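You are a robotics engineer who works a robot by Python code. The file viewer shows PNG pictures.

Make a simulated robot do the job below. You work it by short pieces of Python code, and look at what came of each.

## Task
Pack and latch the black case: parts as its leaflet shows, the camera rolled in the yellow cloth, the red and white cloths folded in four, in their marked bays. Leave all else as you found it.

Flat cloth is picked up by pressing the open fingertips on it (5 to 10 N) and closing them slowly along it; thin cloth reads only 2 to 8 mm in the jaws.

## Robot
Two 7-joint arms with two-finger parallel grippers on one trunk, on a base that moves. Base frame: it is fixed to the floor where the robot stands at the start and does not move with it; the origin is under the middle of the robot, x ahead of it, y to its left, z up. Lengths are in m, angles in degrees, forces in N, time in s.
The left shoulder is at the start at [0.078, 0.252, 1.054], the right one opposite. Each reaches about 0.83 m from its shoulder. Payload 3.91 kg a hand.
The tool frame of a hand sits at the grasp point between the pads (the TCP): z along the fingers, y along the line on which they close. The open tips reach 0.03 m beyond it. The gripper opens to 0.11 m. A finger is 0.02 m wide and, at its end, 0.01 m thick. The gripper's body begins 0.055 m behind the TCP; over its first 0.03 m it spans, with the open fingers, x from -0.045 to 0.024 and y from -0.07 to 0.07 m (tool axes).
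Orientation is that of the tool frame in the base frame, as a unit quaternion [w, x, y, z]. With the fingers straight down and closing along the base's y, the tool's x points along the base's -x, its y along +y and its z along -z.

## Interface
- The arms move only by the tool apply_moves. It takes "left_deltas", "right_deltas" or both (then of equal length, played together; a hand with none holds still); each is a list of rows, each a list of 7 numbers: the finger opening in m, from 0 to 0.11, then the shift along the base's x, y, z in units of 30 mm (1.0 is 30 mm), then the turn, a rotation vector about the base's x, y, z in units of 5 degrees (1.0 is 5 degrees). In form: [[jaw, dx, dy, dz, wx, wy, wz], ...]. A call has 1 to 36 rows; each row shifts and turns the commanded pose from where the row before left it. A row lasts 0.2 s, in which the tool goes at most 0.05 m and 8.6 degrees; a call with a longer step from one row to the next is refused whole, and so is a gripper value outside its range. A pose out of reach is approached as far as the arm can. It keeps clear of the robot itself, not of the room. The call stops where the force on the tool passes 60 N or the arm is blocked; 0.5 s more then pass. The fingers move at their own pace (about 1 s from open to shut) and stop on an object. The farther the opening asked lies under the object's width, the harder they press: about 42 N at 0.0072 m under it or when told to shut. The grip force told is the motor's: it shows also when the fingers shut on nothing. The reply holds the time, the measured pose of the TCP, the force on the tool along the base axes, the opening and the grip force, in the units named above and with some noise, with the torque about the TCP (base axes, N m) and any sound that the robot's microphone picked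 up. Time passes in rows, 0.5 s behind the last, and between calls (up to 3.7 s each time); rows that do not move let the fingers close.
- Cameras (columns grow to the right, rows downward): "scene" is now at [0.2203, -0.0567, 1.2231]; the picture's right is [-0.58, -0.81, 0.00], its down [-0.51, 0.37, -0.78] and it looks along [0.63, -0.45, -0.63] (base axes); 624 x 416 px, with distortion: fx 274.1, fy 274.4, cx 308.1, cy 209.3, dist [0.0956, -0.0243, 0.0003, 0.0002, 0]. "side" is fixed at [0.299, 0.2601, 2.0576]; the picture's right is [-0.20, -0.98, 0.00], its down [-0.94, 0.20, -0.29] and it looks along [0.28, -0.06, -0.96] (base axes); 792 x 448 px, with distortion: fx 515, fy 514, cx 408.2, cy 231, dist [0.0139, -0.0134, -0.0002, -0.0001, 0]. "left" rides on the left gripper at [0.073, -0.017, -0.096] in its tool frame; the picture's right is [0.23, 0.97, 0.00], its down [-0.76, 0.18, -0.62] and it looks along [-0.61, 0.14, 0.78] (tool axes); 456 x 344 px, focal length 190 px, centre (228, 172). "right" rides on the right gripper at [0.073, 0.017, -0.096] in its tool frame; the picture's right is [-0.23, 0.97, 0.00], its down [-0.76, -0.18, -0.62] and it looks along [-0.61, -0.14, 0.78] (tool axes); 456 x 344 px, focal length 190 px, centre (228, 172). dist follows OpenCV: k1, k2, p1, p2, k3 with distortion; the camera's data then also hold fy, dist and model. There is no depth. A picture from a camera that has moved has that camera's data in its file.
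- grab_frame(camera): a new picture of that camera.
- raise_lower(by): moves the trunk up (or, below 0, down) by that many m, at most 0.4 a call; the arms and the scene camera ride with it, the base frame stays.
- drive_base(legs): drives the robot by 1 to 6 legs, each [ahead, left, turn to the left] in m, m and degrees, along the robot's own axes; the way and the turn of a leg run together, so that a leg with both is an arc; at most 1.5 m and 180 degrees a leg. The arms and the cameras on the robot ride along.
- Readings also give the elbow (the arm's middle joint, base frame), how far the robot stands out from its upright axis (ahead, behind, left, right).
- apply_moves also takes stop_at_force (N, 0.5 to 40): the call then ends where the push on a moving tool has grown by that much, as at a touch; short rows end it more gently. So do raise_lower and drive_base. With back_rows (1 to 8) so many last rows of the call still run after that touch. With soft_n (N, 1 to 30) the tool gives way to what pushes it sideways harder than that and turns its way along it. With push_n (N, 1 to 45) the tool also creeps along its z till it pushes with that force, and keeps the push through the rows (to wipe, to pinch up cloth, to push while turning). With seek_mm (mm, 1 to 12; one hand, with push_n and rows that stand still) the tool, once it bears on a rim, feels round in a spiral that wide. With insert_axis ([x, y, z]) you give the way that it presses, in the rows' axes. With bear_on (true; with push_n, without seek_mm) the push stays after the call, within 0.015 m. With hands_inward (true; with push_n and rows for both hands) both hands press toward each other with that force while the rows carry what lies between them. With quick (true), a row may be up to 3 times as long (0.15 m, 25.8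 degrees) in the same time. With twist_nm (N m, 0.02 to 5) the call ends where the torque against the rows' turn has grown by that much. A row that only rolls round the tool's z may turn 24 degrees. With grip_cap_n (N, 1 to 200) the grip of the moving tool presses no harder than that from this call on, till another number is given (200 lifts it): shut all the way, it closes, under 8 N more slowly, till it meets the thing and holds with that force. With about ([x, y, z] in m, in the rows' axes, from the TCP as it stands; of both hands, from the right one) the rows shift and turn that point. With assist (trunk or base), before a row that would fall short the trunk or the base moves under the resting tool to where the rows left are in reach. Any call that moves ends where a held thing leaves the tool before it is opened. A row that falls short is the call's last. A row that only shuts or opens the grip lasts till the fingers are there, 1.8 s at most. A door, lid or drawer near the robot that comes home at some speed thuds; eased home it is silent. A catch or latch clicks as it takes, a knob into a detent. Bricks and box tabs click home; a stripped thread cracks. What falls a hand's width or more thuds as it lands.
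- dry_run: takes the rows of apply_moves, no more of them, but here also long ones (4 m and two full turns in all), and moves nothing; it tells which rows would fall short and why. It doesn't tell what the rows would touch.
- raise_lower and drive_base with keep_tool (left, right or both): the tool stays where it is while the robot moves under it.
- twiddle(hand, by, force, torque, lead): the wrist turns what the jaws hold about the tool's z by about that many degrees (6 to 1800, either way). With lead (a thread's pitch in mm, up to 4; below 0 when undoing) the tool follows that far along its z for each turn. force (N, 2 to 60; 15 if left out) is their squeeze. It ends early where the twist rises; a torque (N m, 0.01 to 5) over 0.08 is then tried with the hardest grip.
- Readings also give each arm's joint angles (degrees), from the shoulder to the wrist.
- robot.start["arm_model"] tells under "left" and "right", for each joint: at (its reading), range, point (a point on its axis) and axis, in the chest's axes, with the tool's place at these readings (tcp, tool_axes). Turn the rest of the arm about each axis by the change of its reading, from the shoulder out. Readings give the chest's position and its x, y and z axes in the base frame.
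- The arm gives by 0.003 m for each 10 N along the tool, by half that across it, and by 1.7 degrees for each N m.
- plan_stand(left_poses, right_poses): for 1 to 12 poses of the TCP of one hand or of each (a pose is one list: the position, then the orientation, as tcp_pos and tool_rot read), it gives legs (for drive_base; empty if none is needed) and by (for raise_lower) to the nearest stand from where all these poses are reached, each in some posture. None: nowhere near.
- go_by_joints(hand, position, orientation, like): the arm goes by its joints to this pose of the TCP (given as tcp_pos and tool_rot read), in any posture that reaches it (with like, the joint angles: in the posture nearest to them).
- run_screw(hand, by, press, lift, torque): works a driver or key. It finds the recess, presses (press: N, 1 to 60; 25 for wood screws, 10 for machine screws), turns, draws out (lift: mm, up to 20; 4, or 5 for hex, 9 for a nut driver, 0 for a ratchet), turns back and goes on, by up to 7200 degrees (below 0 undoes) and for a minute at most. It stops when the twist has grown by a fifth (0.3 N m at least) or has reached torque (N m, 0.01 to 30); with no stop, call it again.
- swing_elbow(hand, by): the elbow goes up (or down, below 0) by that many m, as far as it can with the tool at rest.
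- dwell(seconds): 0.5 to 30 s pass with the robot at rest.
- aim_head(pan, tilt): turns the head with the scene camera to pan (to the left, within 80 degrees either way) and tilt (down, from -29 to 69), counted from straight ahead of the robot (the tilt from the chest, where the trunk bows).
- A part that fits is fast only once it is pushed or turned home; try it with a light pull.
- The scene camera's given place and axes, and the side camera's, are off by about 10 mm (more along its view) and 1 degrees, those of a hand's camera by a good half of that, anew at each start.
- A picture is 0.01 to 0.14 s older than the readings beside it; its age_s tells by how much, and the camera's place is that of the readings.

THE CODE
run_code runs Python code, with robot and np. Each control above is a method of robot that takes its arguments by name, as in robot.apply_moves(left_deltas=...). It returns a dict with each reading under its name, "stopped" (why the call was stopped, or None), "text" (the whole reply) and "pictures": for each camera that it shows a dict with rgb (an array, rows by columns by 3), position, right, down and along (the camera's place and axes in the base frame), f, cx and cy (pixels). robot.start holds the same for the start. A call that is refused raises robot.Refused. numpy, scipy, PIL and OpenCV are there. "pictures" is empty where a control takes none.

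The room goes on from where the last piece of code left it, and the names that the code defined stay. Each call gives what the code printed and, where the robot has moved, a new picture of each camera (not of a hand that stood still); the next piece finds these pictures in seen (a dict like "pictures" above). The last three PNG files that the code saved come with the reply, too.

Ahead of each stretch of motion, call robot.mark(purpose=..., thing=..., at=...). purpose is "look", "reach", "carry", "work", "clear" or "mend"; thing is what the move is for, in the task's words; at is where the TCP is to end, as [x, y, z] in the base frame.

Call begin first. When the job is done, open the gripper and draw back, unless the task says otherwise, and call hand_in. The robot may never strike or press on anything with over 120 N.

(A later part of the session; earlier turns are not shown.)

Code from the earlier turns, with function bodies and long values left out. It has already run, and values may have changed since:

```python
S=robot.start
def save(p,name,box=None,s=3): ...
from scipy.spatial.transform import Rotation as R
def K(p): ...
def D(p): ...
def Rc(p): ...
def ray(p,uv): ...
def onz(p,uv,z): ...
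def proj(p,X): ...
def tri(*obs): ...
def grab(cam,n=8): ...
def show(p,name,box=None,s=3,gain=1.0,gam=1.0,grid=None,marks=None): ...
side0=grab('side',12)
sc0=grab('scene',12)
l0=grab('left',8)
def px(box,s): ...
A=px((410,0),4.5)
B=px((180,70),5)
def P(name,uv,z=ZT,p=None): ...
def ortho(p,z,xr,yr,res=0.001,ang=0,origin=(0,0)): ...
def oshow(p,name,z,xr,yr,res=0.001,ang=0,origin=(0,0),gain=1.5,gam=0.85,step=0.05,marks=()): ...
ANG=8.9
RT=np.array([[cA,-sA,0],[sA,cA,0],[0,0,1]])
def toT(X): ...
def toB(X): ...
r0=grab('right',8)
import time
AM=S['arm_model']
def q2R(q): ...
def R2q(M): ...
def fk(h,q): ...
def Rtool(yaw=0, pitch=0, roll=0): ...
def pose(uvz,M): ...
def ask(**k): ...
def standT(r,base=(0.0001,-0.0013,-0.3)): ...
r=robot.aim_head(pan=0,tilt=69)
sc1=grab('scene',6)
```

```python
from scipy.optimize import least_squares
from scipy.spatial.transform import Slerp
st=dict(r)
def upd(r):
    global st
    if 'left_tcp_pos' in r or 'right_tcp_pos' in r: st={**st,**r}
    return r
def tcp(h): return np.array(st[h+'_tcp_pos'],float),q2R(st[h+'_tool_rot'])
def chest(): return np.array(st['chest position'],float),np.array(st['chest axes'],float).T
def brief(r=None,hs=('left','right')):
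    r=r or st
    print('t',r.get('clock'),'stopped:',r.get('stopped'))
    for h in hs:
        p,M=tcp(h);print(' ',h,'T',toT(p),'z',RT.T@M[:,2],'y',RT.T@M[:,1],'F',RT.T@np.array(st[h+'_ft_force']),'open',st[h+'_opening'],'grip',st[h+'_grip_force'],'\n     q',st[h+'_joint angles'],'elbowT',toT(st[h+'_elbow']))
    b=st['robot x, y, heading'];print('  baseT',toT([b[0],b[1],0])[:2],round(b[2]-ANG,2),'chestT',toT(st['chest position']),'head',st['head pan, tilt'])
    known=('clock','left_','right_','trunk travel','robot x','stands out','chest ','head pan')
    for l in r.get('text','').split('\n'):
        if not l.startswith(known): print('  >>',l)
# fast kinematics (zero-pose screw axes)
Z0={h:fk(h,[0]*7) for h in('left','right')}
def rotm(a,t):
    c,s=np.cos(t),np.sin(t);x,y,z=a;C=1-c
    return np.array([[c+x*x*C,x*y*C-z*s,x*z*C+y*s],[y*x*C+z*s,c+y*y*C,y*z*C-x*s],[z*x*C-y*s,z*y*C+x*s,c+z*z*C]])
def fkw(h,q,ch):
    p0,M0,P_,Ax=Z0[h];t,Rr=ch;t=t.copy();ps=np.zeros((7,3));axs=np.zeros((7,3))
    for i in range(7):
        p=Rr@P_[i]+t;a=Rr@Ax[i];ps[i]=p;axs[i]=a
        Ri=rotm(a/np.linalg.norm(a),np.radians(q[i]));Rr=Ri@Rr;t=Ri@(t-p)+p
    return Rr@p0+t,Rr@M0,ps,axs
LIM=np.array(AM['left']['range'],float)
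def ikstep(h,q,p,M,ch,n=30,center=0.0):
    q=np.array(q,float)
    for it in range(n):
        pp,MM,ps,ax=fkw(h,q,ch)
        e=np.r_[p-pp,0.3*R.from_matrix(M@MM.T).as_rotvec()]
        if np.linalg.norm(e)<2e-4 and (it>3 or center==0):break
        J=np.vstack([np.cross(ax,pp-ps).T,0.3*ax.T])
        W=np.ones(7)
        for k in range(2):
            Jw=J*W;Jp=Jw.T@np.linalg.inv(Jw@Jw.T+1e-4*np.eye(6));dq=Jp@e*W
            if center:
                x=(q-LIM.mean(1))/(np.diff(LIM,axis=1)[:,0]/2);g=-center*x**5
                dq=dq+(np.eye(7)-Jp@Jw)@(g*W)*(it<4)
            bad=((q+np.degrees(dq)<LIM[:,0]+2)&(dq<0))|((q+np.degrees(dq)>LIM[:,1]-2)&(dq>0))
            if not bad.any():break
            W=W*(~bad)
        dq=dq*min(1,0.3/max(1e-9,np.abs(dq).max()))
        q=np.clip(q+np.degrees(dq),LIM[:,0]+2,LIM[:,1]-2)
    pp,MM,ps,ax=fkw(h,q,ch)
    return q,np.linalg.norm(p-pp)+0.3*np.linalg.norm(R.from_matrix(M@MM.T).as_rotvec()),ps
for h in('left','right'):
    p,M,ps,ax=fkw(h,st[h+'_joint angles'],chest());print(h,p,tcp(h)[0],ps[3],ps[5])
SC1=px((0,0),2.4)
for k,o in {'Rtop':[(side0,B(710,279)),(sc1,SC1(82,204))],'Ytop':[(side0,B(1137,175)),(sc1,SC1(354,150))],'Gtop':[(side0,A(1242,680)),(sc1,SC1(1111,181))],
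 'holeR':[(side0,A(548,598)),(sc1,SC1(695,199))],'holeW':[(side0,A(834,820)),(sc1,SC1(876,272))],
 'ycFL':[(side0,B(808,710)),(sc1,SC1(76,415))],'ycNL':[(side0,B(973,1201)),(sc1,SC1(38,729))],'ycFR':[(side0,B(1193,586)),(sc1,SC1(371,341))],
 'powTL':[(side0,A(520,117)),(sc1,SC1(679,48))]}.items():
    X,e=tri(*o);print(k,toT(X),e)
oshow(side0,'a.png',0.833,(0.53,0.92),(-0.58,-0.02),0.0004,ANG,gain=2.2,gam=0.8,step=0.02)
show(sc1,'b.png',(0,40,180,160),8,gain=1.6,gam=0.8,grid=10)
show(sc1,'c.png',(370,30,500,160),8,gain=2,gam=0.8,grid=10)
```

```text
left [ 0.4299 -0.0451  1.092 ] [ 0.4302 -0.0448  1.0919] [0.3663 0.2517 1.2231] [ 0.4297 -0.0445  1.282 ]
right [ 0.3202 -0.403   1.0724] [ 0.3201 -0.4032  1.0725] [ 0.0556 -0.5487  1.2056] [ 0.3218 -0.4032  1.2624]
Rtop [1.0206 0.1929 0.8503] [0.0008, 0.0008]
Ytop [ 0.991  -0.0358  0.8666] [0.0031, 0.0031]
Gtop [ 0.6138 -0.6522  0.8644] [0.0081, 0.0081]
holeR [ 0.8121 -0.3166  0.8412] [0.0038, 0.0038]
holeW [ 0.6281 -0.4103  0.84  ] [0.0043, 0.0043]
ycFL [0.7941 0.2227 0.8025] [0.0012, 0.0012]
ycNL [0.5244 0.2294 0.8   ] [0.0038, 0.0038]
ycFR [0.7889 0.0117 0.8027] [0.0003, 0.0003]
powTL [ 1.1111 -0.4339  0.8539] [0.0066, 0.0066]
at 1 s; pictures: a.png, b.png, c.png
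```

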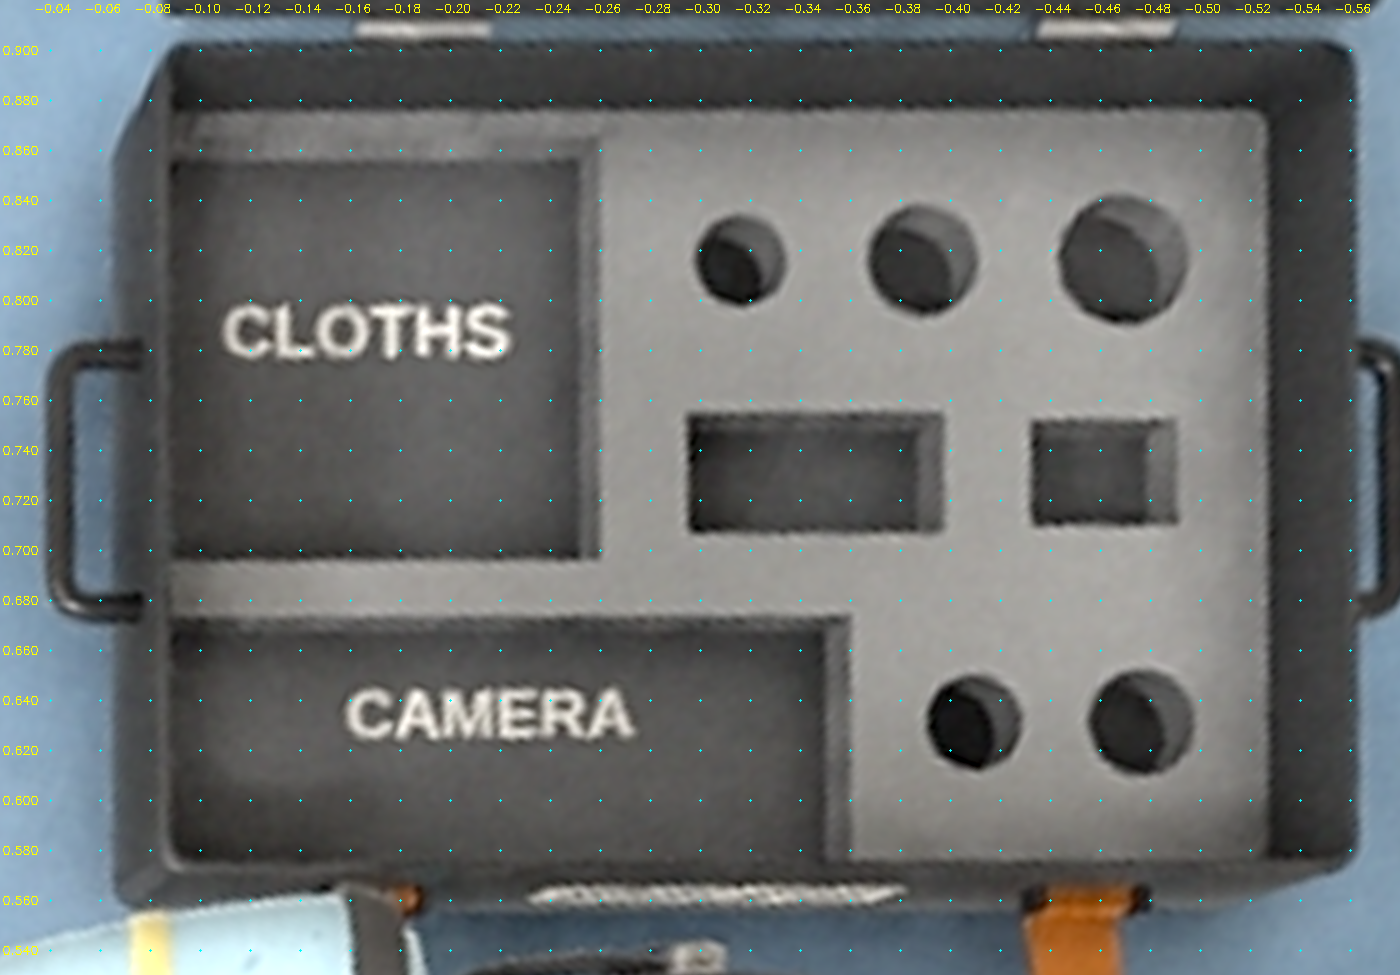

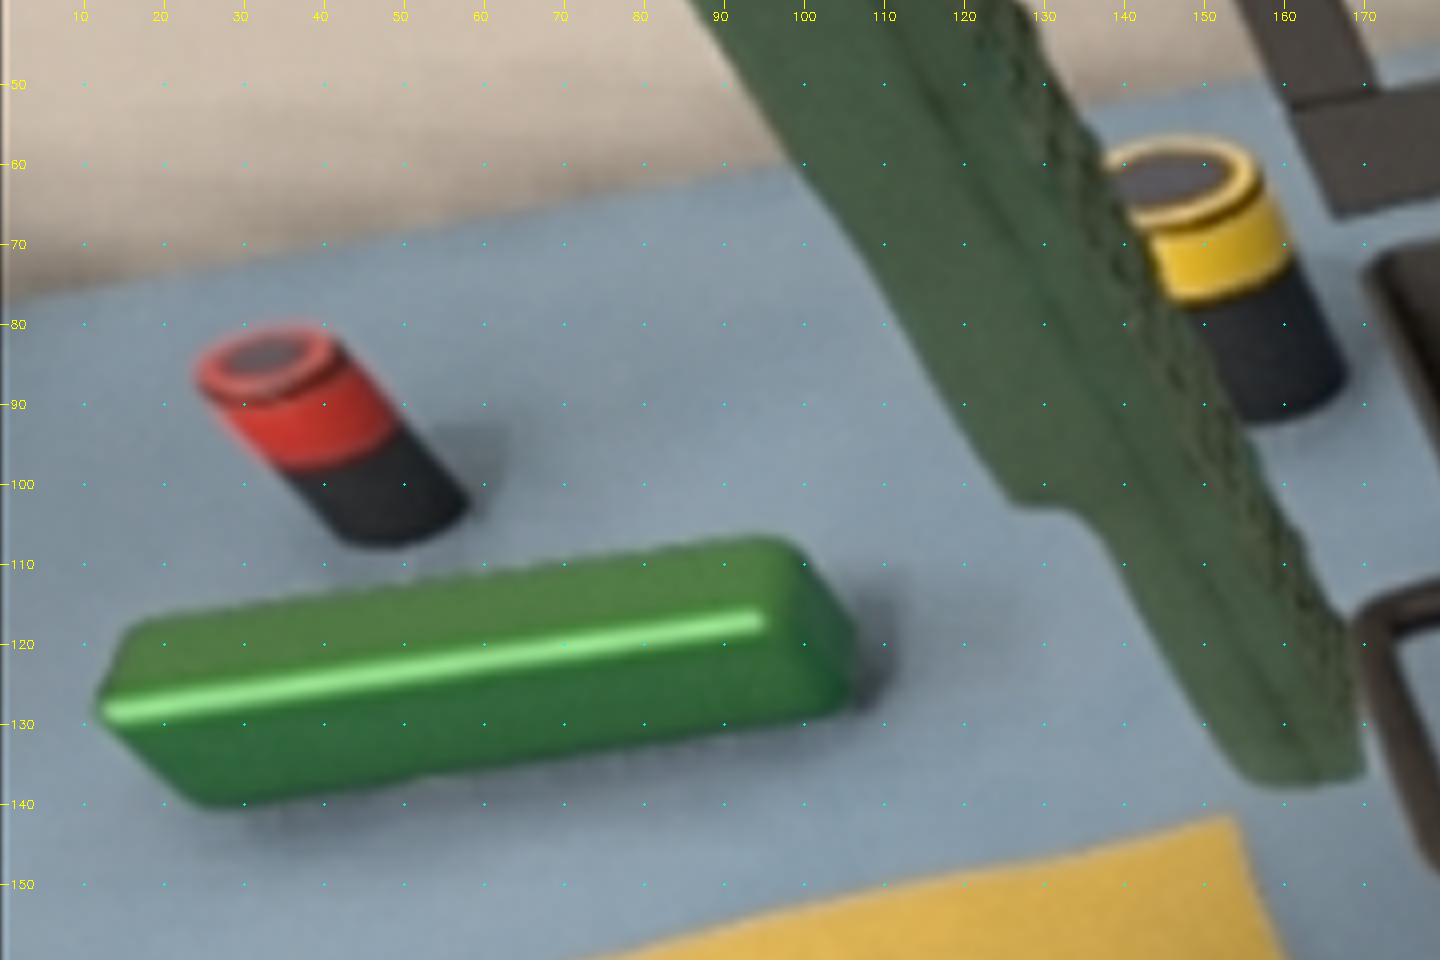

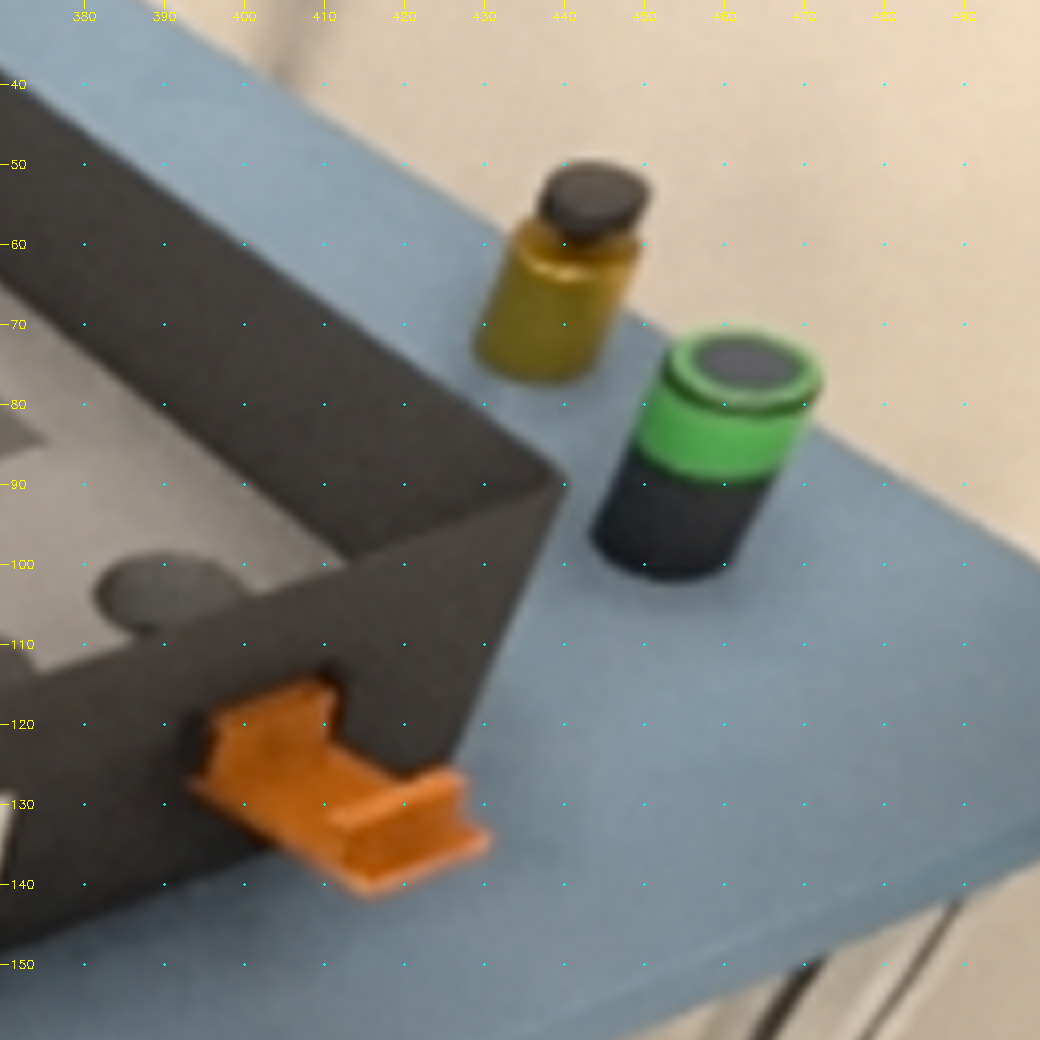

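```python
def sd_box(P_,c,hs,Rm=None):
    Q=P_-np.array(c)
    if Rm is not None:Q=Q@Rm
    q=np.abs(Q)-np.array(hs);return np.linalg.norm(np.maximum(q,0),axis=1)+np.minimum(q.max(1),0)
def sd_cyl(P_,c,r,z0,z1):
    a=np.linalg.norm(P_[:,:2]-np.array(c),axis=1)-r;b=np.abs(P_[:,2]-(z0+z1)/2)-(z1-z0)/2
    return np.hypot(np.maximum(a,0),np.maximum(b,0))+np.minimum(np.maximum(a,b),0)
def Rz(a): return R.from_euler('z',a,degrees=True).as_matrix()
def Ry(a): return R.from_euler('y',a,degrees=True).as_matrix()
def Rx(a): return R.from_euler('x',a,degrees=True).as_matrix()
def lidbox(tilt): return ('b',np.array([0.885,-0.3005,0.888])+Ry(tilt)@np.array([0,0,0.165]),[0.007,0.232,0.165],Ry(tilt))
OB={'lid':lidbox(19.5),
 'table':('b',[0.84,0.055,0.787],[0.36,0.795,0.015],None),
 'foam':('b',[0.722,-0.30,0.8175],[0.155,0.23,0.0155],None),
 'wF':('b',[0.570,-0.30,0.843],[0.004,0.231,0.041],None),'wB':('b',[0.877,-0.30,0.843],[0.004,0.231,0.041],None),
 'wL':('b',[0.723,-0.073,0.843],[0.157,0.004,0.041],None),'wR':('b',[0.723,-0.528,0.843],[0.157,0.004,0.041],None),
 'latchL':('b',[0.535,-0.155,0.848],[0.035,0.02,0.012],None),'latchR':('b',[0.535,-0.447,0.848],[0.035,0.02,0.012],None),
 'hL':('b',[0.725,-0.052,0.855],[0.055,0.02,0.008],None),'hR':('b',[0.725,-0.55,0.855],[0.055,0.02,0.008],None),
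 'Y':('c',[0.993,-0.035],0.024,0.8,0.863),'R':('c',[1.02,0.193],0.017,0.8,0.86),'G':('c',[0.617,-0.652],0.021,0.8,0.863),
 'A':('c',[0.716,-0.688],0.019,0.8,0.863),'W':('c',[0.797,0.538],0.017,0.8,0.863),
 'trig':('b',[0.790,0.322,0.82],[0.019,0.027,0.02],Rz(21)),'pow':('b',[1.07,-0.46,0.822],[0.049,0.022,0.022],Rz(54)),
 'cam':('b',[0.903,0.161,0.82],[0.02,0.074,0.02],Rz(-8.9)),
 'leaf':('b',[1.0,0.59,0.9],[0.115,0.22,0.11],None),
 'wallB':('b',[1.72,0,1],[0.5,3,2],None),'wallR':('b',[0,-1.55,1],[3,0.5,2],None)}
def handpts(h,jaw):
    L_=[]
    for s in(-1,1):
        for z in np.arange(0.026,-0.056,-0.01):
            t=0.01 if z>0.008 else 0.016
            for x in(-0.006,0.006):
                for y in(0.004,t-0.004):L_.append([x,s*(jaw/2+y),z,0.004])
    for z in(-0.06,-0.08):
        for x in np.linspace(-0.04,0.019,4):
            for y in np.linspace(-0.066,0.066,8):L_.append([x,y,z,0.005])
    for z in(-0.10,-0.125):
        for x in(-0.035,0.02):
            for y in np.linspace(-0.058,0.058,5):L_.append([x,y,z,0.015])
    L_.append([0.078,-0.017 if h=='left' else 0.017,-0.108,0.03])
    for z in(-0.15,-0.19):L_.append([0,0,z,0.055])
    return np.array(L_)
def sd(P_,o): return sd_box(P_,*o[1:]) if o[0]=='b' else sd_cyl(P_,*o[1:])
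def clearance(h,p,M,jaw,ps=None,skip=()):
    H=handpts(h,jaw);P_=p+H[:,:3]@M.T;rr=H[:,3];lab=np.where(H[:,2]>-0.057,'finger','hand').tolist()
    if ps is not None:
        for a,b,r_,nm in((ps[3],ps[5],0.058,'fore'),(ps[1],ps[3],0.06,'upper')):
            t=np.linspace(0,1,9)[:,None];P_=np.vstack([P_,a+(b-a)*t]);rr=np.r_[rr,np.full(9,r_)];lab+=[nm]*9
    PT=P_@RT;out=[]
    for k,o in OB.items():
        if k in skip:continue
        d=sd(PT,o)-rr;i=d.argmin();out.append((round(float(d[i]),3),k,lab[i]))
    return sorted(out)
def chest_at(u,v,hd,loc=None):
    t,Rr=loc or CHL
    Rb=Rz(ANG+hd);return toB([u,v,0])+Rb@t,Rb@Rr
CHL=chest()
def postures(h,p,M,ch,n=40,seed=0):
    rng=np.random.default_rng(seed);out=[]
    for i in range(n):
        q0=LIM[:,0]+rng.random(7)*(LIM[:,1]-LIM[:,0]);q0[:4]=[rng.uniform(20,140),rng.uniform(0,90),rng.uniform(-90,90),rng.uniform(30,110)]
        q,e,ps=ikstep(h,q0,p,M,ch,60)
        if e<1e-3:out.append((q,ps))
    return out
def best(h,pT,M,ch,jaw=0.06,skip=(),n=30,k=2):
    res=[]
    for q,ps in postures(h,toB(pT),M,ch,n):
        c=clearance(h,toB(pT),M,jaw,ps,skip);m=np.minimum(q-LIM[:,0],LIM[:,1]-q).min()
        res.append((min(m,25)/25+min([x[0] for x in c if x[2] in('fore','upper')]+[0.05])/0.05,q.round(0),toT(ps[3]),c[:3],round(m)))
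    res.sort(key=lambda x:-x[0])
    for x in res[:k]:print('   ',x[1],x[2].round(2),x[3],'margin',x[4])
    if not res:print('    none')
    return res
for dz in(0,0.12):
  for stand in[(0.33,-0.2,-15)]:
    ch=chest_at(*stand);ch=(ch[0]+[0,0,dz],ch[1]);print(dz,stand)
    for nm,h,pT,M in[('Y','left',[0.993,-0.035,0.87],Rtool(-60,20)),('Yh','left',[0.816,-0.47,0.88],Rtool(-60,20)),('R','left',[1.02,0.193,0.87],Rtool(0,20)),('Rh','left',[0.816,-0.316,0.88],Rtool(-45,20)),('G','right',[0.617,-0.652,0.87],Rtool(0,0)),('Gh','right',[0.816,-0.39,0.88],Rtool(0,0))]:
        print(nm);best(h,pT,M,ch,skip=('Y','R','G'))
```

```text
0 (0.33, -0.2, -15)
Y
    [107.  57. -68.  92.  86. -79. -13.] [0.73 0.23 1.01] [(-0.001, 'lid', 'hand'), (0.038, 'table', 'finger'), (0.056, 'wB', 'hand')] margin 36
    [113.  58. -77.  92.  89. -75. -12.] [0.73 0.23 1.03] [(-0.001, 'lid', 'hand'), (0.038, 'table', 'finger'), (0.056, 'wB', 'hand')] margin 40
Yh
    [ 122.   -2.  -89.   77. -102.   75. -144.] [ 0.78 -0.11  1.05] [(0.012, 'lid', 'hand'), (0.013, 'wB', 'finger'), (0.017, 'foam', 'finger')] margin 21
    [124.  -2. -91.  77.  80. -73.  37.] [ 0.78 -0.11  1.06] [(0.012, 'lid', 'hand'), (0.013, 'wB', 'finger'), (0.017, 'foam', 'finger')] margin 21
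R
    [ 99.  73. -60.  85.  74. -78.  25.] [0.66 0.29 1.02] [(0.038, 'table', 'finger'), (0.075, 'cam', 'hand'), (0.089, 'leaf', 'fore')] margin 37
    [-10. 118.  20.  85. 106. -49.  25.] [0.68 0.27 1.16] [(0.038, 'table', 'finger'), (0.075, 'cam', 'hand'), (0.104, 'leaf', 'hand')] margin 29
Rh
    [ 114.   22.  -80.  109. -112.   88. -124.] [0.8  0.03 1.01] [(0.017, 'foam', 'finger'), (0.017, 'wB', 'finger'), (0.018, 'lid', 'hand')] margin 27
    [118.  22. -84. 109.  71. -85.  57.] [0.8  0.04 1.03] [(0.017, 'foam', 'finger'), (0.017, 'wB', 'finger'), (0.018, 'lid', 'hand')] margin 30
G
    [ 152.   78. -121.  128.  -87.   85. -146.] [ 0.35 -0.8   1.09] [(0.038, 'table', 'finger'), (0.058, 'hR', 'finger'), (0.066, 'wR', 'hand')] margin 16
    [  5. 116.  18. 128. 101. -67.  31.] [ 0.36 -0.77  1.18] [(0.038, 'table', 'finger'), (0.058, 'hR', 'finger'), (0.066, 'wR', 'hand')] margin 16
Gh
    [ 130.   21.  -97.   94.  -83.   85. -122.] [ 0.63 -0.63  1.09] [(0.017, 'foam', 'finger'), (0.033, 'lid', 'hand'), (0.047, 'wB', 'finger')] margin 30
    [130.  21. -96.  94.  96. -86.  58.] [ 0.63 -0.63  1.09] [(0.017, 'foam', 'finger'), (0.033, 'lid', 'hand'), (0.047, 'wB', 'finger')] margin 29
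0.12 (0.33, -0.2, -15)
Y
    [ 99.  55. -76.  87.  82. -64. -15.] [0.73 0.22 1.09] [(-0.001, 'lid', 'hand'), (0.038, 'table', 'finger'), (0.056, 'wB', 'hand')] margin 51
    [102.  56. -82.  87.  84. -61. -15.] [0.73 0.22 1.1 ] [(-0.001, 'lid', 'hand'), (0.038, 'table', 'finger'), (0.056, 'wB', 'hand')] margin 54
Yh
    [ 109.   -3.  -92.   73. -114.   68. -145.] [ 0.77 -0.11  1.09] [(0.012, 'lid', 'hand'), (0.013, 'wB', 'finger'), (0.017, 'foam', 'finger')] margin 20
    [110.  -3. -94.  73.  67. -67.  36.] [ 0.77 -0.11  1.1 ] [(0.012, 'lid', 'hand'), (0.013, 'wB', 'finger'), (0.017, 'foam', 'finger')] margin 20
R
    [ 88.  70. -65.  80.  71. -62.  26.] [0.67 0.29 1.1 ] [(0.038, 'table', 'finger'), (0.075, 'cam', 'hand'), (0.101, 'leaf', 'fore')] margin 53
    [-32. 119.  27.  80. 101. -35.  29.] [0.71 0.25 1.22] [(0.038, 'table', 'finger'), (0.075, 'cam', 'hand'), (0.104, 'leaf', 'hand')] margin 28
Rh
    [ 126.   18. -114.  106. -113.   57. -112.] [0.8  0.01 1.18] [(0.017, 'foam', 'finger'), (0.017, 'wB', 'finger'), (0.018, 'lid', 'hand')] margin 33
    [ 106.   22.  -91.  106. -124.   76. -123.] [0.79 0.04 1.08] [(0.017, 'foam', 'finger'), (0.017, 'wB', 'finger'), (0.018, 'lid', 'hand')] margin 38
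G
    [  53.   67.  -31.  124. -113.   94. -152.] [ 0.33 -0.77  1.05] [(0.038, 'table', 'finger'), (0.058, 'hR', 'finger'), (0.066, 'wR', 'hand')] margin 20
    [ 91.  76. -77. 124.  74. -80.  33.] [ 0.35 -0.79  1.12] [(0.038, 'table', 'finger'), (0.058, 'hR', 'finger'), (0.066, 'wR', 'hand')] margin 20
Gh
    [ 131.   15. -119.   91.   98.  -63.   57.] [ 0.64 -0.61  1.2 ] [(0.017, 'foam', 'finger'), (0.033, 'lid', 'hand'), (0.047, 'wB', 'finger')] margin 28
    [ 117.   19. -101.   91.  -95.   78. -123.] [ 0.63 -0.63  1.14] [(0.017, 'foam', 'finger'), (0.033, 'lid', 'hand'), (0.047, 'wB', 'finger')] margin 37
at 1 s; pictures: none, as the robot has not moved
```

```python
def mkpath(p0,M0,j0,wps,v=0.2,w=38,smooth=0.4):
    # wps: list of (posT or None, M or None, jaw or None[, speed]); returns poses per 0.2 s row
    dt=0.01;Ps=[p0];Qs=[R.from_matrix(M0).as_quat()];Js=[j0];p,M,j=p0,M0,j0
    for wp in wps:
        p1=p if wp[0] is None else toB(wp[0]);M1=M if wp[1] is None else wp[1];j1=j if wp[2] is None else wp[2];vv=wp[3] if len(wp)>3 else v
        rv=R.from_matrix(M1@M.T).as_rotvec();T=max(np.linalg.norm(p1-p)/vv,np.degrees(np.linalg.norm(rv))/w,wp[4] if len(wp)>4 else 0,dt)
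        n=int(np.ceil(T/dt));s=np.arange(1,n+1)/n
        Ps+=list(p+np.outer(s,p1-p));Qs+=list((R.from_rotvec(np.outer(s,rv))*R.from_matrix(M)).as_quat());Js+=list(j+(j1-j)*s)
        p,M,j=p1,M1,j1
    Qs=np.array(Qs)
    for i in range(1,len(Qs)):
        if Qs[i]@Qs[i-1]<0:Qs[i]*=-1
    X=np.c_[np.array(Ps),Qs,Js];k=max(1,int(smooth/dt))
    X=np.vstack([np.repeat(X[:1],k,0),X,np.repeat(X[-1:],k,0)]);cs=np.cumsum(np.vstack([np.zeros((1,8)),X]),0);X=(cs[k:]-cs[:-k])/k
    n=max(1,int(np.ceil((len(X)-2)*dt/0.2)));idx=np.round(np.linspace(0,len(X)-1,n+1)).astype(int)[1:]
    return [(x[:3],R.from_quat(x[3:7]).as_matrix(),float(x[7])) for x in X[idx]]
JAW={'left':0.11,'right':0.11}
def torows(p0,M0,path):
    rows=[];p,M=p0,M0
    for p1,M1,j in path:
        rows.append([round(min(0.11,max(0,j)),4)]+[float(x) for x in (p1-p)/0.03]+[float(x) for x in np.degrees(R.from_matrix(M1@M.T).as_rotvec())/5]);p,M=p1,M1
    return rows
def sim(h,path,skip=(),ch=None,q=None,verbose=True,jaw=None):
    q=st[h+'_joint angles'] if q is None else q;ch=ch or chest();worst={};emax=0;mm=99
    for i,(p,M,j) in enumerate(path):
        q,e,ps=ikstep(h,q,p,M,ch,20,center=0.03);emax=max(emax,e);mm=min(mm,np.minimum(q-LIM[:,0],LIM[:,1]-q).min())
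        for d,k,l in clearance(h,p,M,jaw or j,ps,skip)[:4]:
            if d<worst.get((k,l),(9,0))[0]:worst[(k,l)]=(d,i)
    if verbose:print(h,'rows',len(path),'ikerr %.4f margin %.0f'%(emax,mm),'q',q.round(0),'elbow',toT(ps[3]).round(2),'\n   clear',sorted([(v[0],k[0],k[1],v[1]) for k,v in worst.items()])[:5])
    return q
CMD={}
def cur(h):
    p,M=tcp(h)
    if h in CMD:
        pc,Mc=CMD[h]
        if np.linalg.norm(pc-p)<0.002 and np.linalg.norm(R.from_matrix(Mc@M.T).as_rotvec())<0.012:return pc,Mc
    return p,M
def plan(left=None,right=None,skip=(),check=True,v=0.2,w=38,smooth=0.4,jaw=None,tail=0):
    out={};paths={}
    for h,wps in(('left',left),('right',right)):
        if wps is None:continue
        p0,M0=cur(h);paths[h]=mkpath(p0,M0,JAW[h],wps,v,w,smooth)
    n=max(len(x) for x in paths.values())+tail
    for h,path in paths.items():
        path+= [path[-1]]*(n-len(path));p0,M0=cur(h)
        if check:sim(h,path,skip,jaw=jaw)
        out[h+'_deltas']=torows(p0,M0,path)
    if check and n<=36:print('dry:',robot.dry_run(**out)['text'])
    return out,paths
def run(pl,quiet=False,**kw):
    out,paths=pl;n=len(next(iter(out.values())));nch=int(np.ceil(n/36));sz=int(np.ceil(n/nch))
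    for a in range(0,n,sz):
        r=upd(robot.apply_moves(**{k:v[a:a+sz] for k,v in out.items()},**kw))
        if r['stopped']:break
    for h,path in paths.items():
        JAW[h]=path[-1][2];CMD[h]=path[-1][:2]
        if r['stopped'] or 'push_n' in kw or 'soft_n' in kw:CMD.pop(h)
    if not quiet:brief(r,tuple(paths))
    return r
def mark(purpose,thing,atT): robot.mark(purpose=purpose,thing=thing,at=[round(float(x),4) for x in toB(atT)])
mark('reach','yellow lens',[0.993,-0.035,0.87])
r=upd(robot.raise_lower(by=0.1));brief(r);print(r['text'])
```

```text
t 3.0 stopped: None
  left T [ 0.4188 -0.111   1.1909] z [-0.0006 -0.004  -1.    ] y [ 0.1508  0.9886 -0.004 ] F [-0.0679  0.2131 -0.1   ] open 0.1101 grip 0.0 
     q [128.8, 0.6, -66.0, 80.9, 100.8, -115.3, 85.9] elbowT [0.4118 0.1662 1.2439]
  right T [ 0.2547 -0.4482  1.1716] z [-0.0079  0.0012 -1.    ] y [0.1488 0.9889 0.    ] F [-0.0679  0.2131  0.1   ] open 0.1101 grip 0.1 
     q [38.4, 117.2, 10.7, 121.1, 126.0, -96.2, 32.1] elbowT [-0.0329 -0.5466  1.3129]
  baseT [-0.0001 -0.0013] -9.2 chestT [ 0.0414 -0.0065  1.1619] head [-18.6, 53.2]
clock: 3.0
left_tcp_pos: [0.4309, -0.0449, 1.1909]
left_tool_rot: [0.0, -0.002, 1.0, -0.002]
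left_ft_force: [-0.1, 0.2, -0.1]
left_ft_torque: [-0.04, -0.01, 0.0]
left_opening: 0.1101
left_grip_force: 0.0
left_joint angles: [128.8, 0.6, -66.0, 80.9, 100.8, -115.3, 85.9]
left_elbow: [0.3811, 0.2279, 1.2439]
right_tcp_pos: [0.321, -0.4034, 1.1716]
right_tool_rot: [-0.004, -0.003, 1.0, 0.0]
right_ft_force: [-0.1, 0.2, 0.1]
right_ft_torque: [-0.03, -0.01, 0.0]
right_opening: 0.1101
right_grip_force: 0.1
right_joint angles: [38.4, 117.2, 10.7, 121.1, 126.0, -96.2, 32.1]
right_elbow: [0.0521, -0.5451, 1.3129]
trunk travel left (down, up): [-0.416, 0.098]
robot x, y, heading: [0.0001, -0.0013, -0.3]
stands out: [0.48, 0.28, 0.32, 0.63]
chest position: [0.0419, -0.0, 1.1619]
chest axes: [[0.9049, 0.0001, -0.4256], [-0.0001, 1.0, 0.0001], [0.4256, -0.0001, 0.9049]]
head pan, tilt: [-18.6, 53.2]
at 3 s; pictures: scene, right, left, side
```

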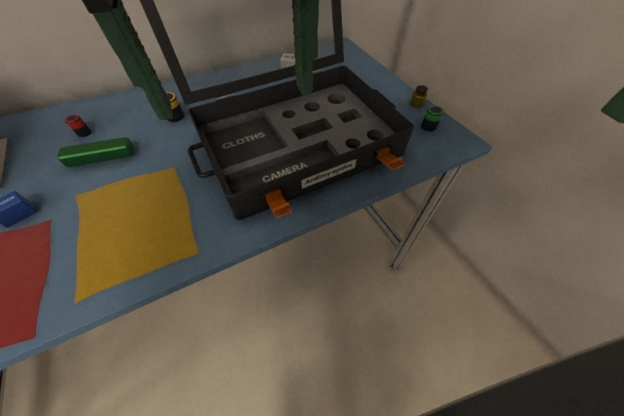

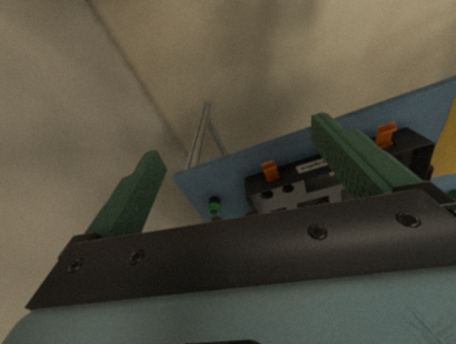

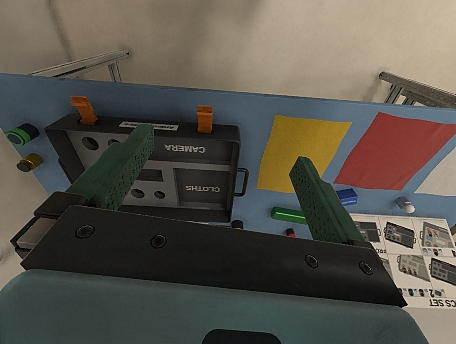

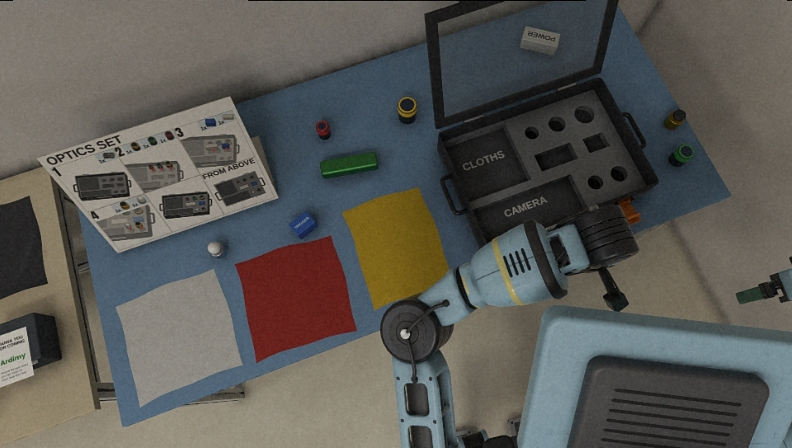

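```python
PICS={'side0':side0,'sc0':sc0,'sc1':sc1,'l0':l0,'r0':r0}
def snap(name,cam,n=6):
    p=grab(cam,n);p['cam']=cam;p['st']={k:v for k,v in st.items() if k not in('pictures','text')};PICS[name]=p;return p
for k,c in(('side0','side'),('sc0','scene'),('sc1','scene'),('l0','left'),('r0','right')):PICS[k]['cam']=c
sc2=snap('sc2','scene');l1=snap('l1','left');r1=snap('r1','right')
CHL=chest()
# pose that will ride to table point (0.88,0.09,1.0) at stand (0.33,-0.2,-15)
stand=(0.33,-0.2,-15)
Rb=Rz(ANG+stand[2]);loc=Rb.T@(toB([0.88,0.09,1.0])-toB([stand[0],stand[1],0]));Mloc=Rb.T@Rtool(-80,22)
print(loc)
pl=plan(left=[(toT([0.46,0.15,1.1]),R.from_rotvec(0.5*R.from_matrix(Mloc@tcp('left')[1].T).as_rotvec()).as_matrix()@tcp('left')[1],0.11),(toT(loc),Mloc,0.075)])
```

```text
[0.4562 0.4225 1.    ]
left rows 15 ikerr 0.0000 margin 3 q [ 99.  82. -69. 105. 104. -80. -43.] elbow [0.22 0.55 1.14] 
   clear [(0.168, 'table', 'finger', 14), (0.239, 'trig', 'finger', 14), (0.246, 'wF', 'finger', 5), (0.246, 'wL', 'finger', 5), (0.268, 'latchL', 'finger', 4)]
dry: every row is in reach
at 3 s; pictures: scene, side
```

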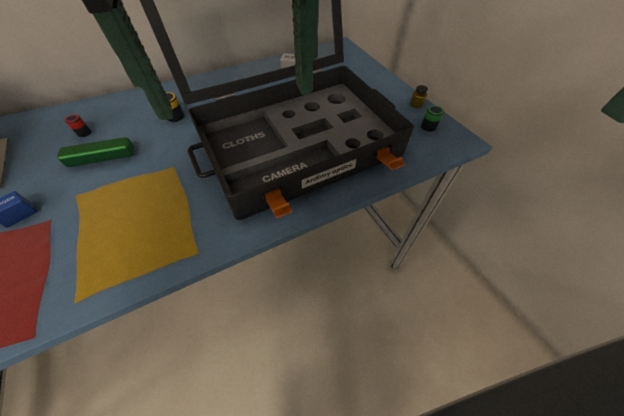

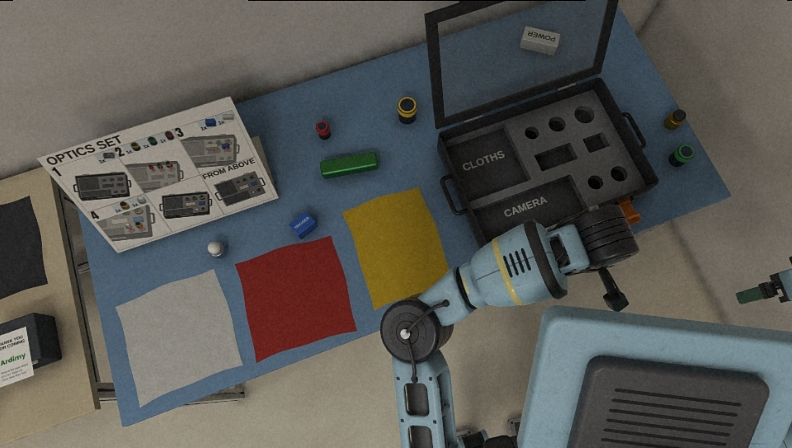

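```python
r=run(pl)
l2=snap('l2','left');sc3=snap('sc3','scene');side1=snap('side1','side')
show(l2,'a.png',None,3.2,gain=1.3,gam=0.8,grid=20)
show(side1,'b.png',(300,100,792,448),3,gain=1.6,gam=0.8,grid=20)
```

```text
t 6.3 stopped: None
  left T [0.5152 0.3472 1.0014] z [ 0.104  -0.3633 -0.9258] y [ 0.9602  0.2794 -0.0018] F [ 0.0833 -0.1143 -0.1   ] open 0.076 grip 0.0 
     q [103.0, 82.5, -72.4, 105.5, 104.9, -79.3, -42.8] elbowT [0.2197 0.5507 1.1468]
  baseT [-0.0001 -0.0014] -9.2 chestT [ 0.0411 -0.0062  1.1616] head [-18.6, 53.2]
  >> left joints allow a turn about the tool's z of: [130.0, -210.0]
at 6 s; pictures: scene, left, side, a.png, b.png
```

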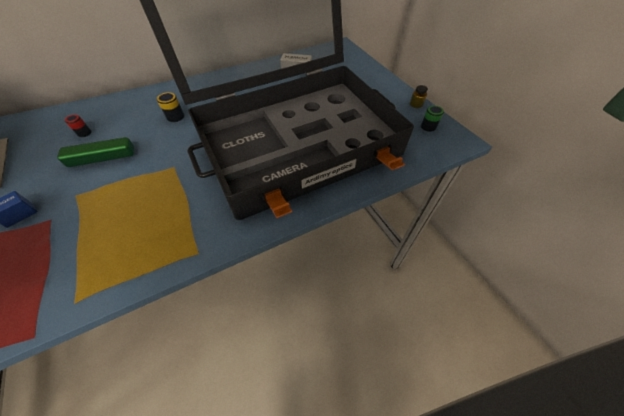

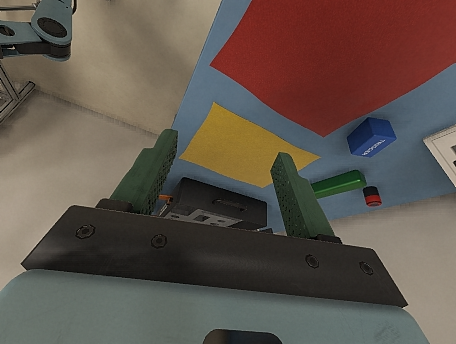

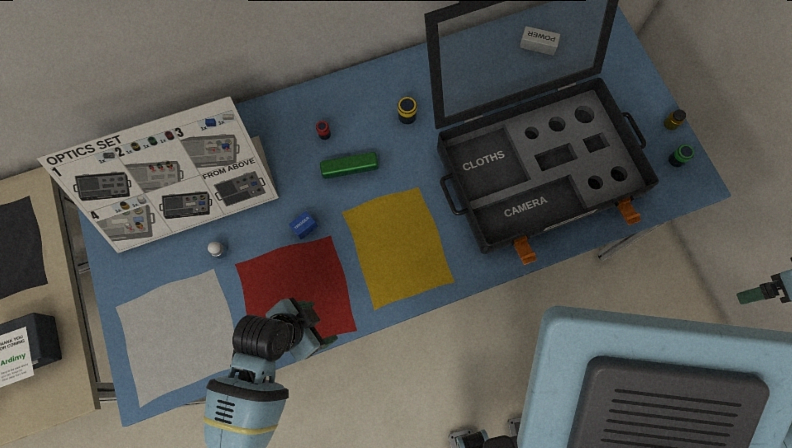

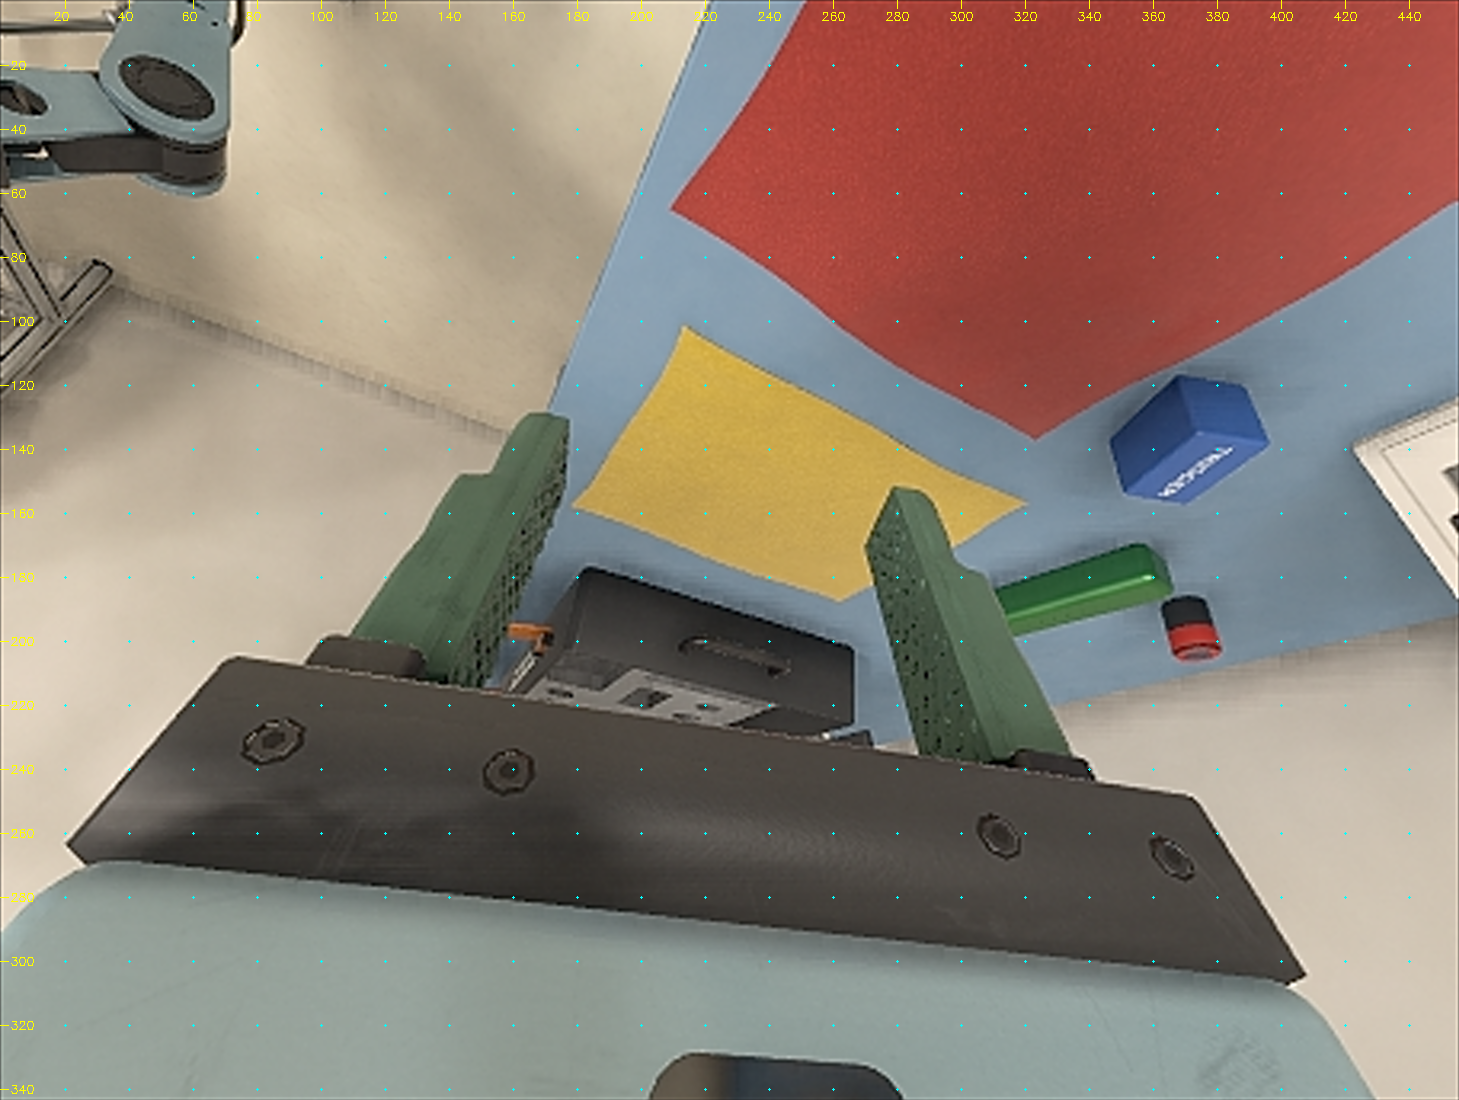

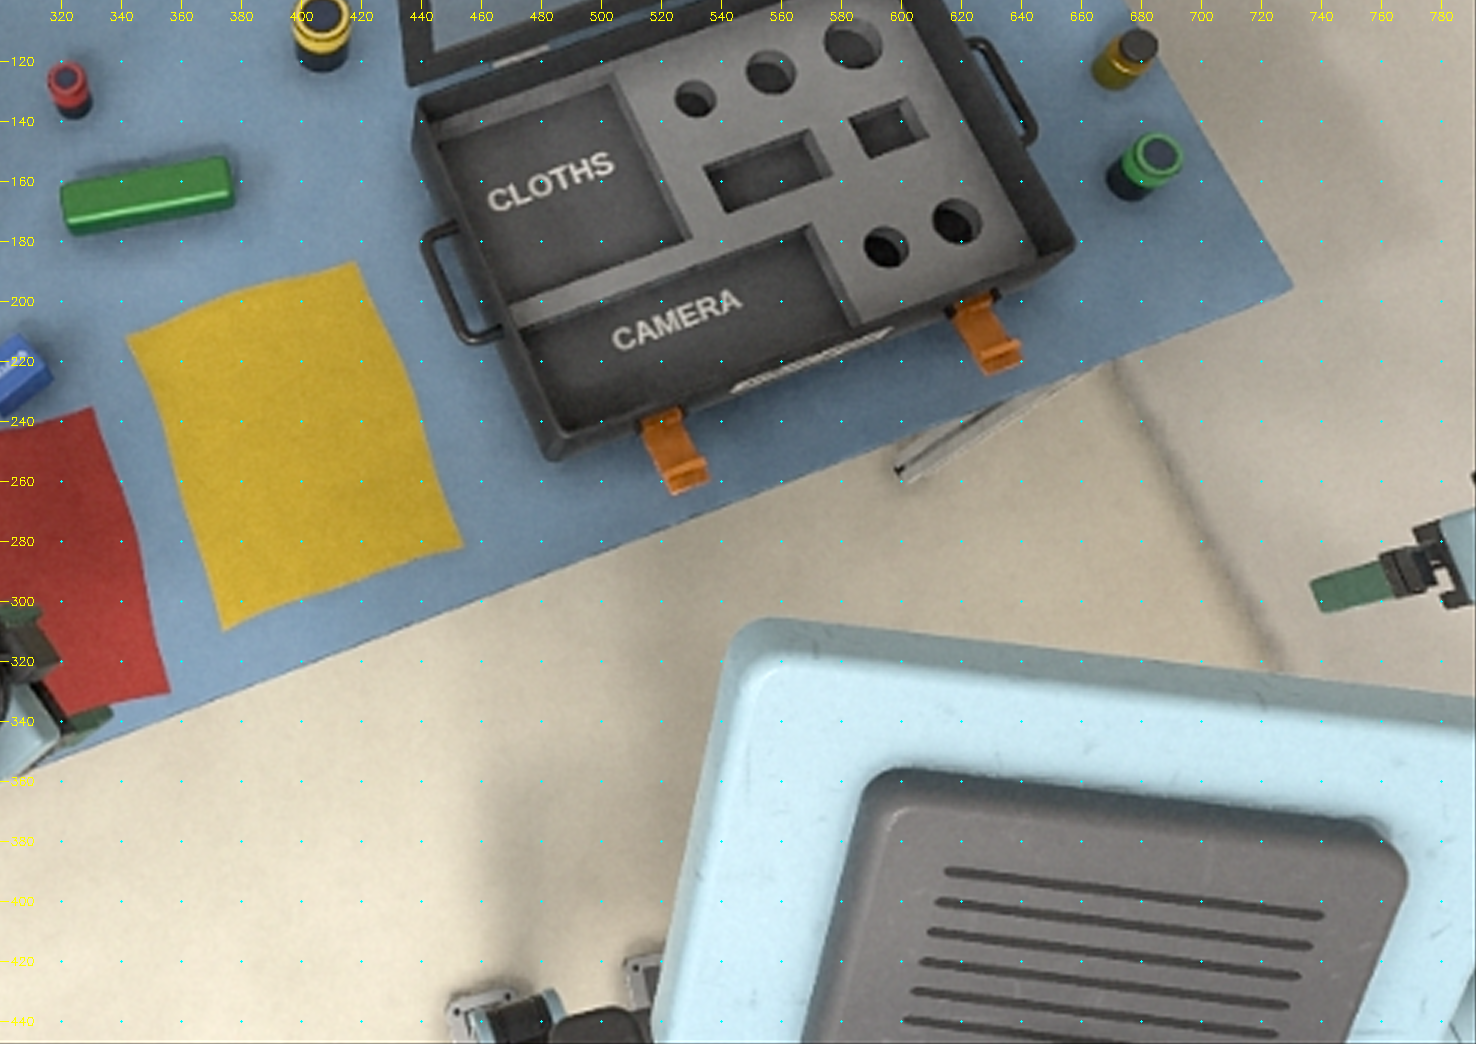

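```python
def ony(p,uv,y):
    o,d=ray(p,uv);return o+d*(y-o[1])/d[1]
for uv in [(50,28),(71,35),(71,0),(0,30),(60,44)]:
    print(uv,[ony(l2,uv,y) for y in(0.1,0.07,0.0)])
for uv in [(468,429),(449,435),(510,419),(484,430),(500,436)]:
    print(uv,[onz(side1,uv,z) for z in(0.05,0.2,0.5,1.1)])
for uv in [(33,82),(20,100)]:print(toT(onz(l2,uv,0)))
X=onz(side1,(600,257),0);print('leg',toT(X))
for uv in[(624,338),(420,416)]:print([onz(sc3,uv,z) for z in(1.1,1.15,1.2)])
print(sc3['position'])
show(l2,'a.png',(0,0,120,130),8,gain=1.5,gam=0.8,grid=10)
show(side1,'b.png',(430,390,560,448),10,gain=1.8,gam=0.8,grid=10)
```

```text
(50, 28) [array([0.1851, 0.1   , 0.6331]), array([0.1696, 0.07  , 0.6016]), array([0.1335, 0.    , 0.528 ])]
(71, 35) [array([0.2161, 0.1   , 0.6185]), array([0.2029, 0.07  , 0.5859]), array([0.1721, 0.    , 0.5098])]
(71, 0) [array([0.1728, 0.1   , 0.5142]), array([0.1564, 0.07  , 0.474 ]), array([0.1182, 0.    , 0.3801])]
(0, 30) [array([0.1432, 0.1   , 0.7035]), array([0.1246, 0.07  , 0.6771]), array([0.0814, 0.    , 0.6156])]
(60, 44) [array([0.2137, 0.1   , 0.6596]), array([0.2003, 0.07  , 0.63  ]), array([0.1691, 0.    , 0.561 ])]
(468, 429) [array([0.1013, 0.0787, 0.05  ]), array([0.1161, 0.0922, 0.2   ]), array([0.1456, 0.1193, 0.5   ]), array([0.2047, 0.1736, 1.1   ])]
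(449, 435) [array([0.0955, 0.1511, 0.05  ]), array([0.1107, 0.1592, 0.2   ]), array([0.1411, 0.1755, 0.5   ]), array([0.2019, 0.2081, 1.1   ])]
(510, 419) [array([ 0.1035, -0.08  ,  0.05  ]), array([ 0.1181, -0.0546,  0.2   ]), array([ 0.1473, -0.0038,  0.5   ]), array([0.2057, 0.0979, 1.1   ])]
(484, 430) [array([0.0862, 0.0224, 0.05  ]), array([0.1021, 0.0402, 0.2   ]), array([0.1339, 0.0757, 0.5   ]), array([0.1975, 0.1467, 1.1   ])]
(500, 436) [array([ 0.0547, -0.0294,  0.05  ]), array([ 0.0729, -0.0078,  0.2   ]), array([0.1094, 0.0355, 0.5   ]), array([0.1825, 0.122 , 1.1   ])]
[-0.4   -0.966  0.   ]
[-0.5503 -1.2385  0.    ]
leg [ 0.527  -0.7019  0.    ]
[array([ 0.1659, -0.2392,  1.1   ]), array([ 0.1706, -0.1879,  1.15  ]), array([ 0.1753, -0.1365,  1.2   ])]
[array([ 0.1686, -0.0898,  1.1   ]), array([ 0.1727, -0.0745,  1.15  ]), array([ 0.1767, -0.0592,  1.2   ])]
[ 0.1853 -0.0264  1.3073]
at 6 s; pictures: a.png, b.png
```

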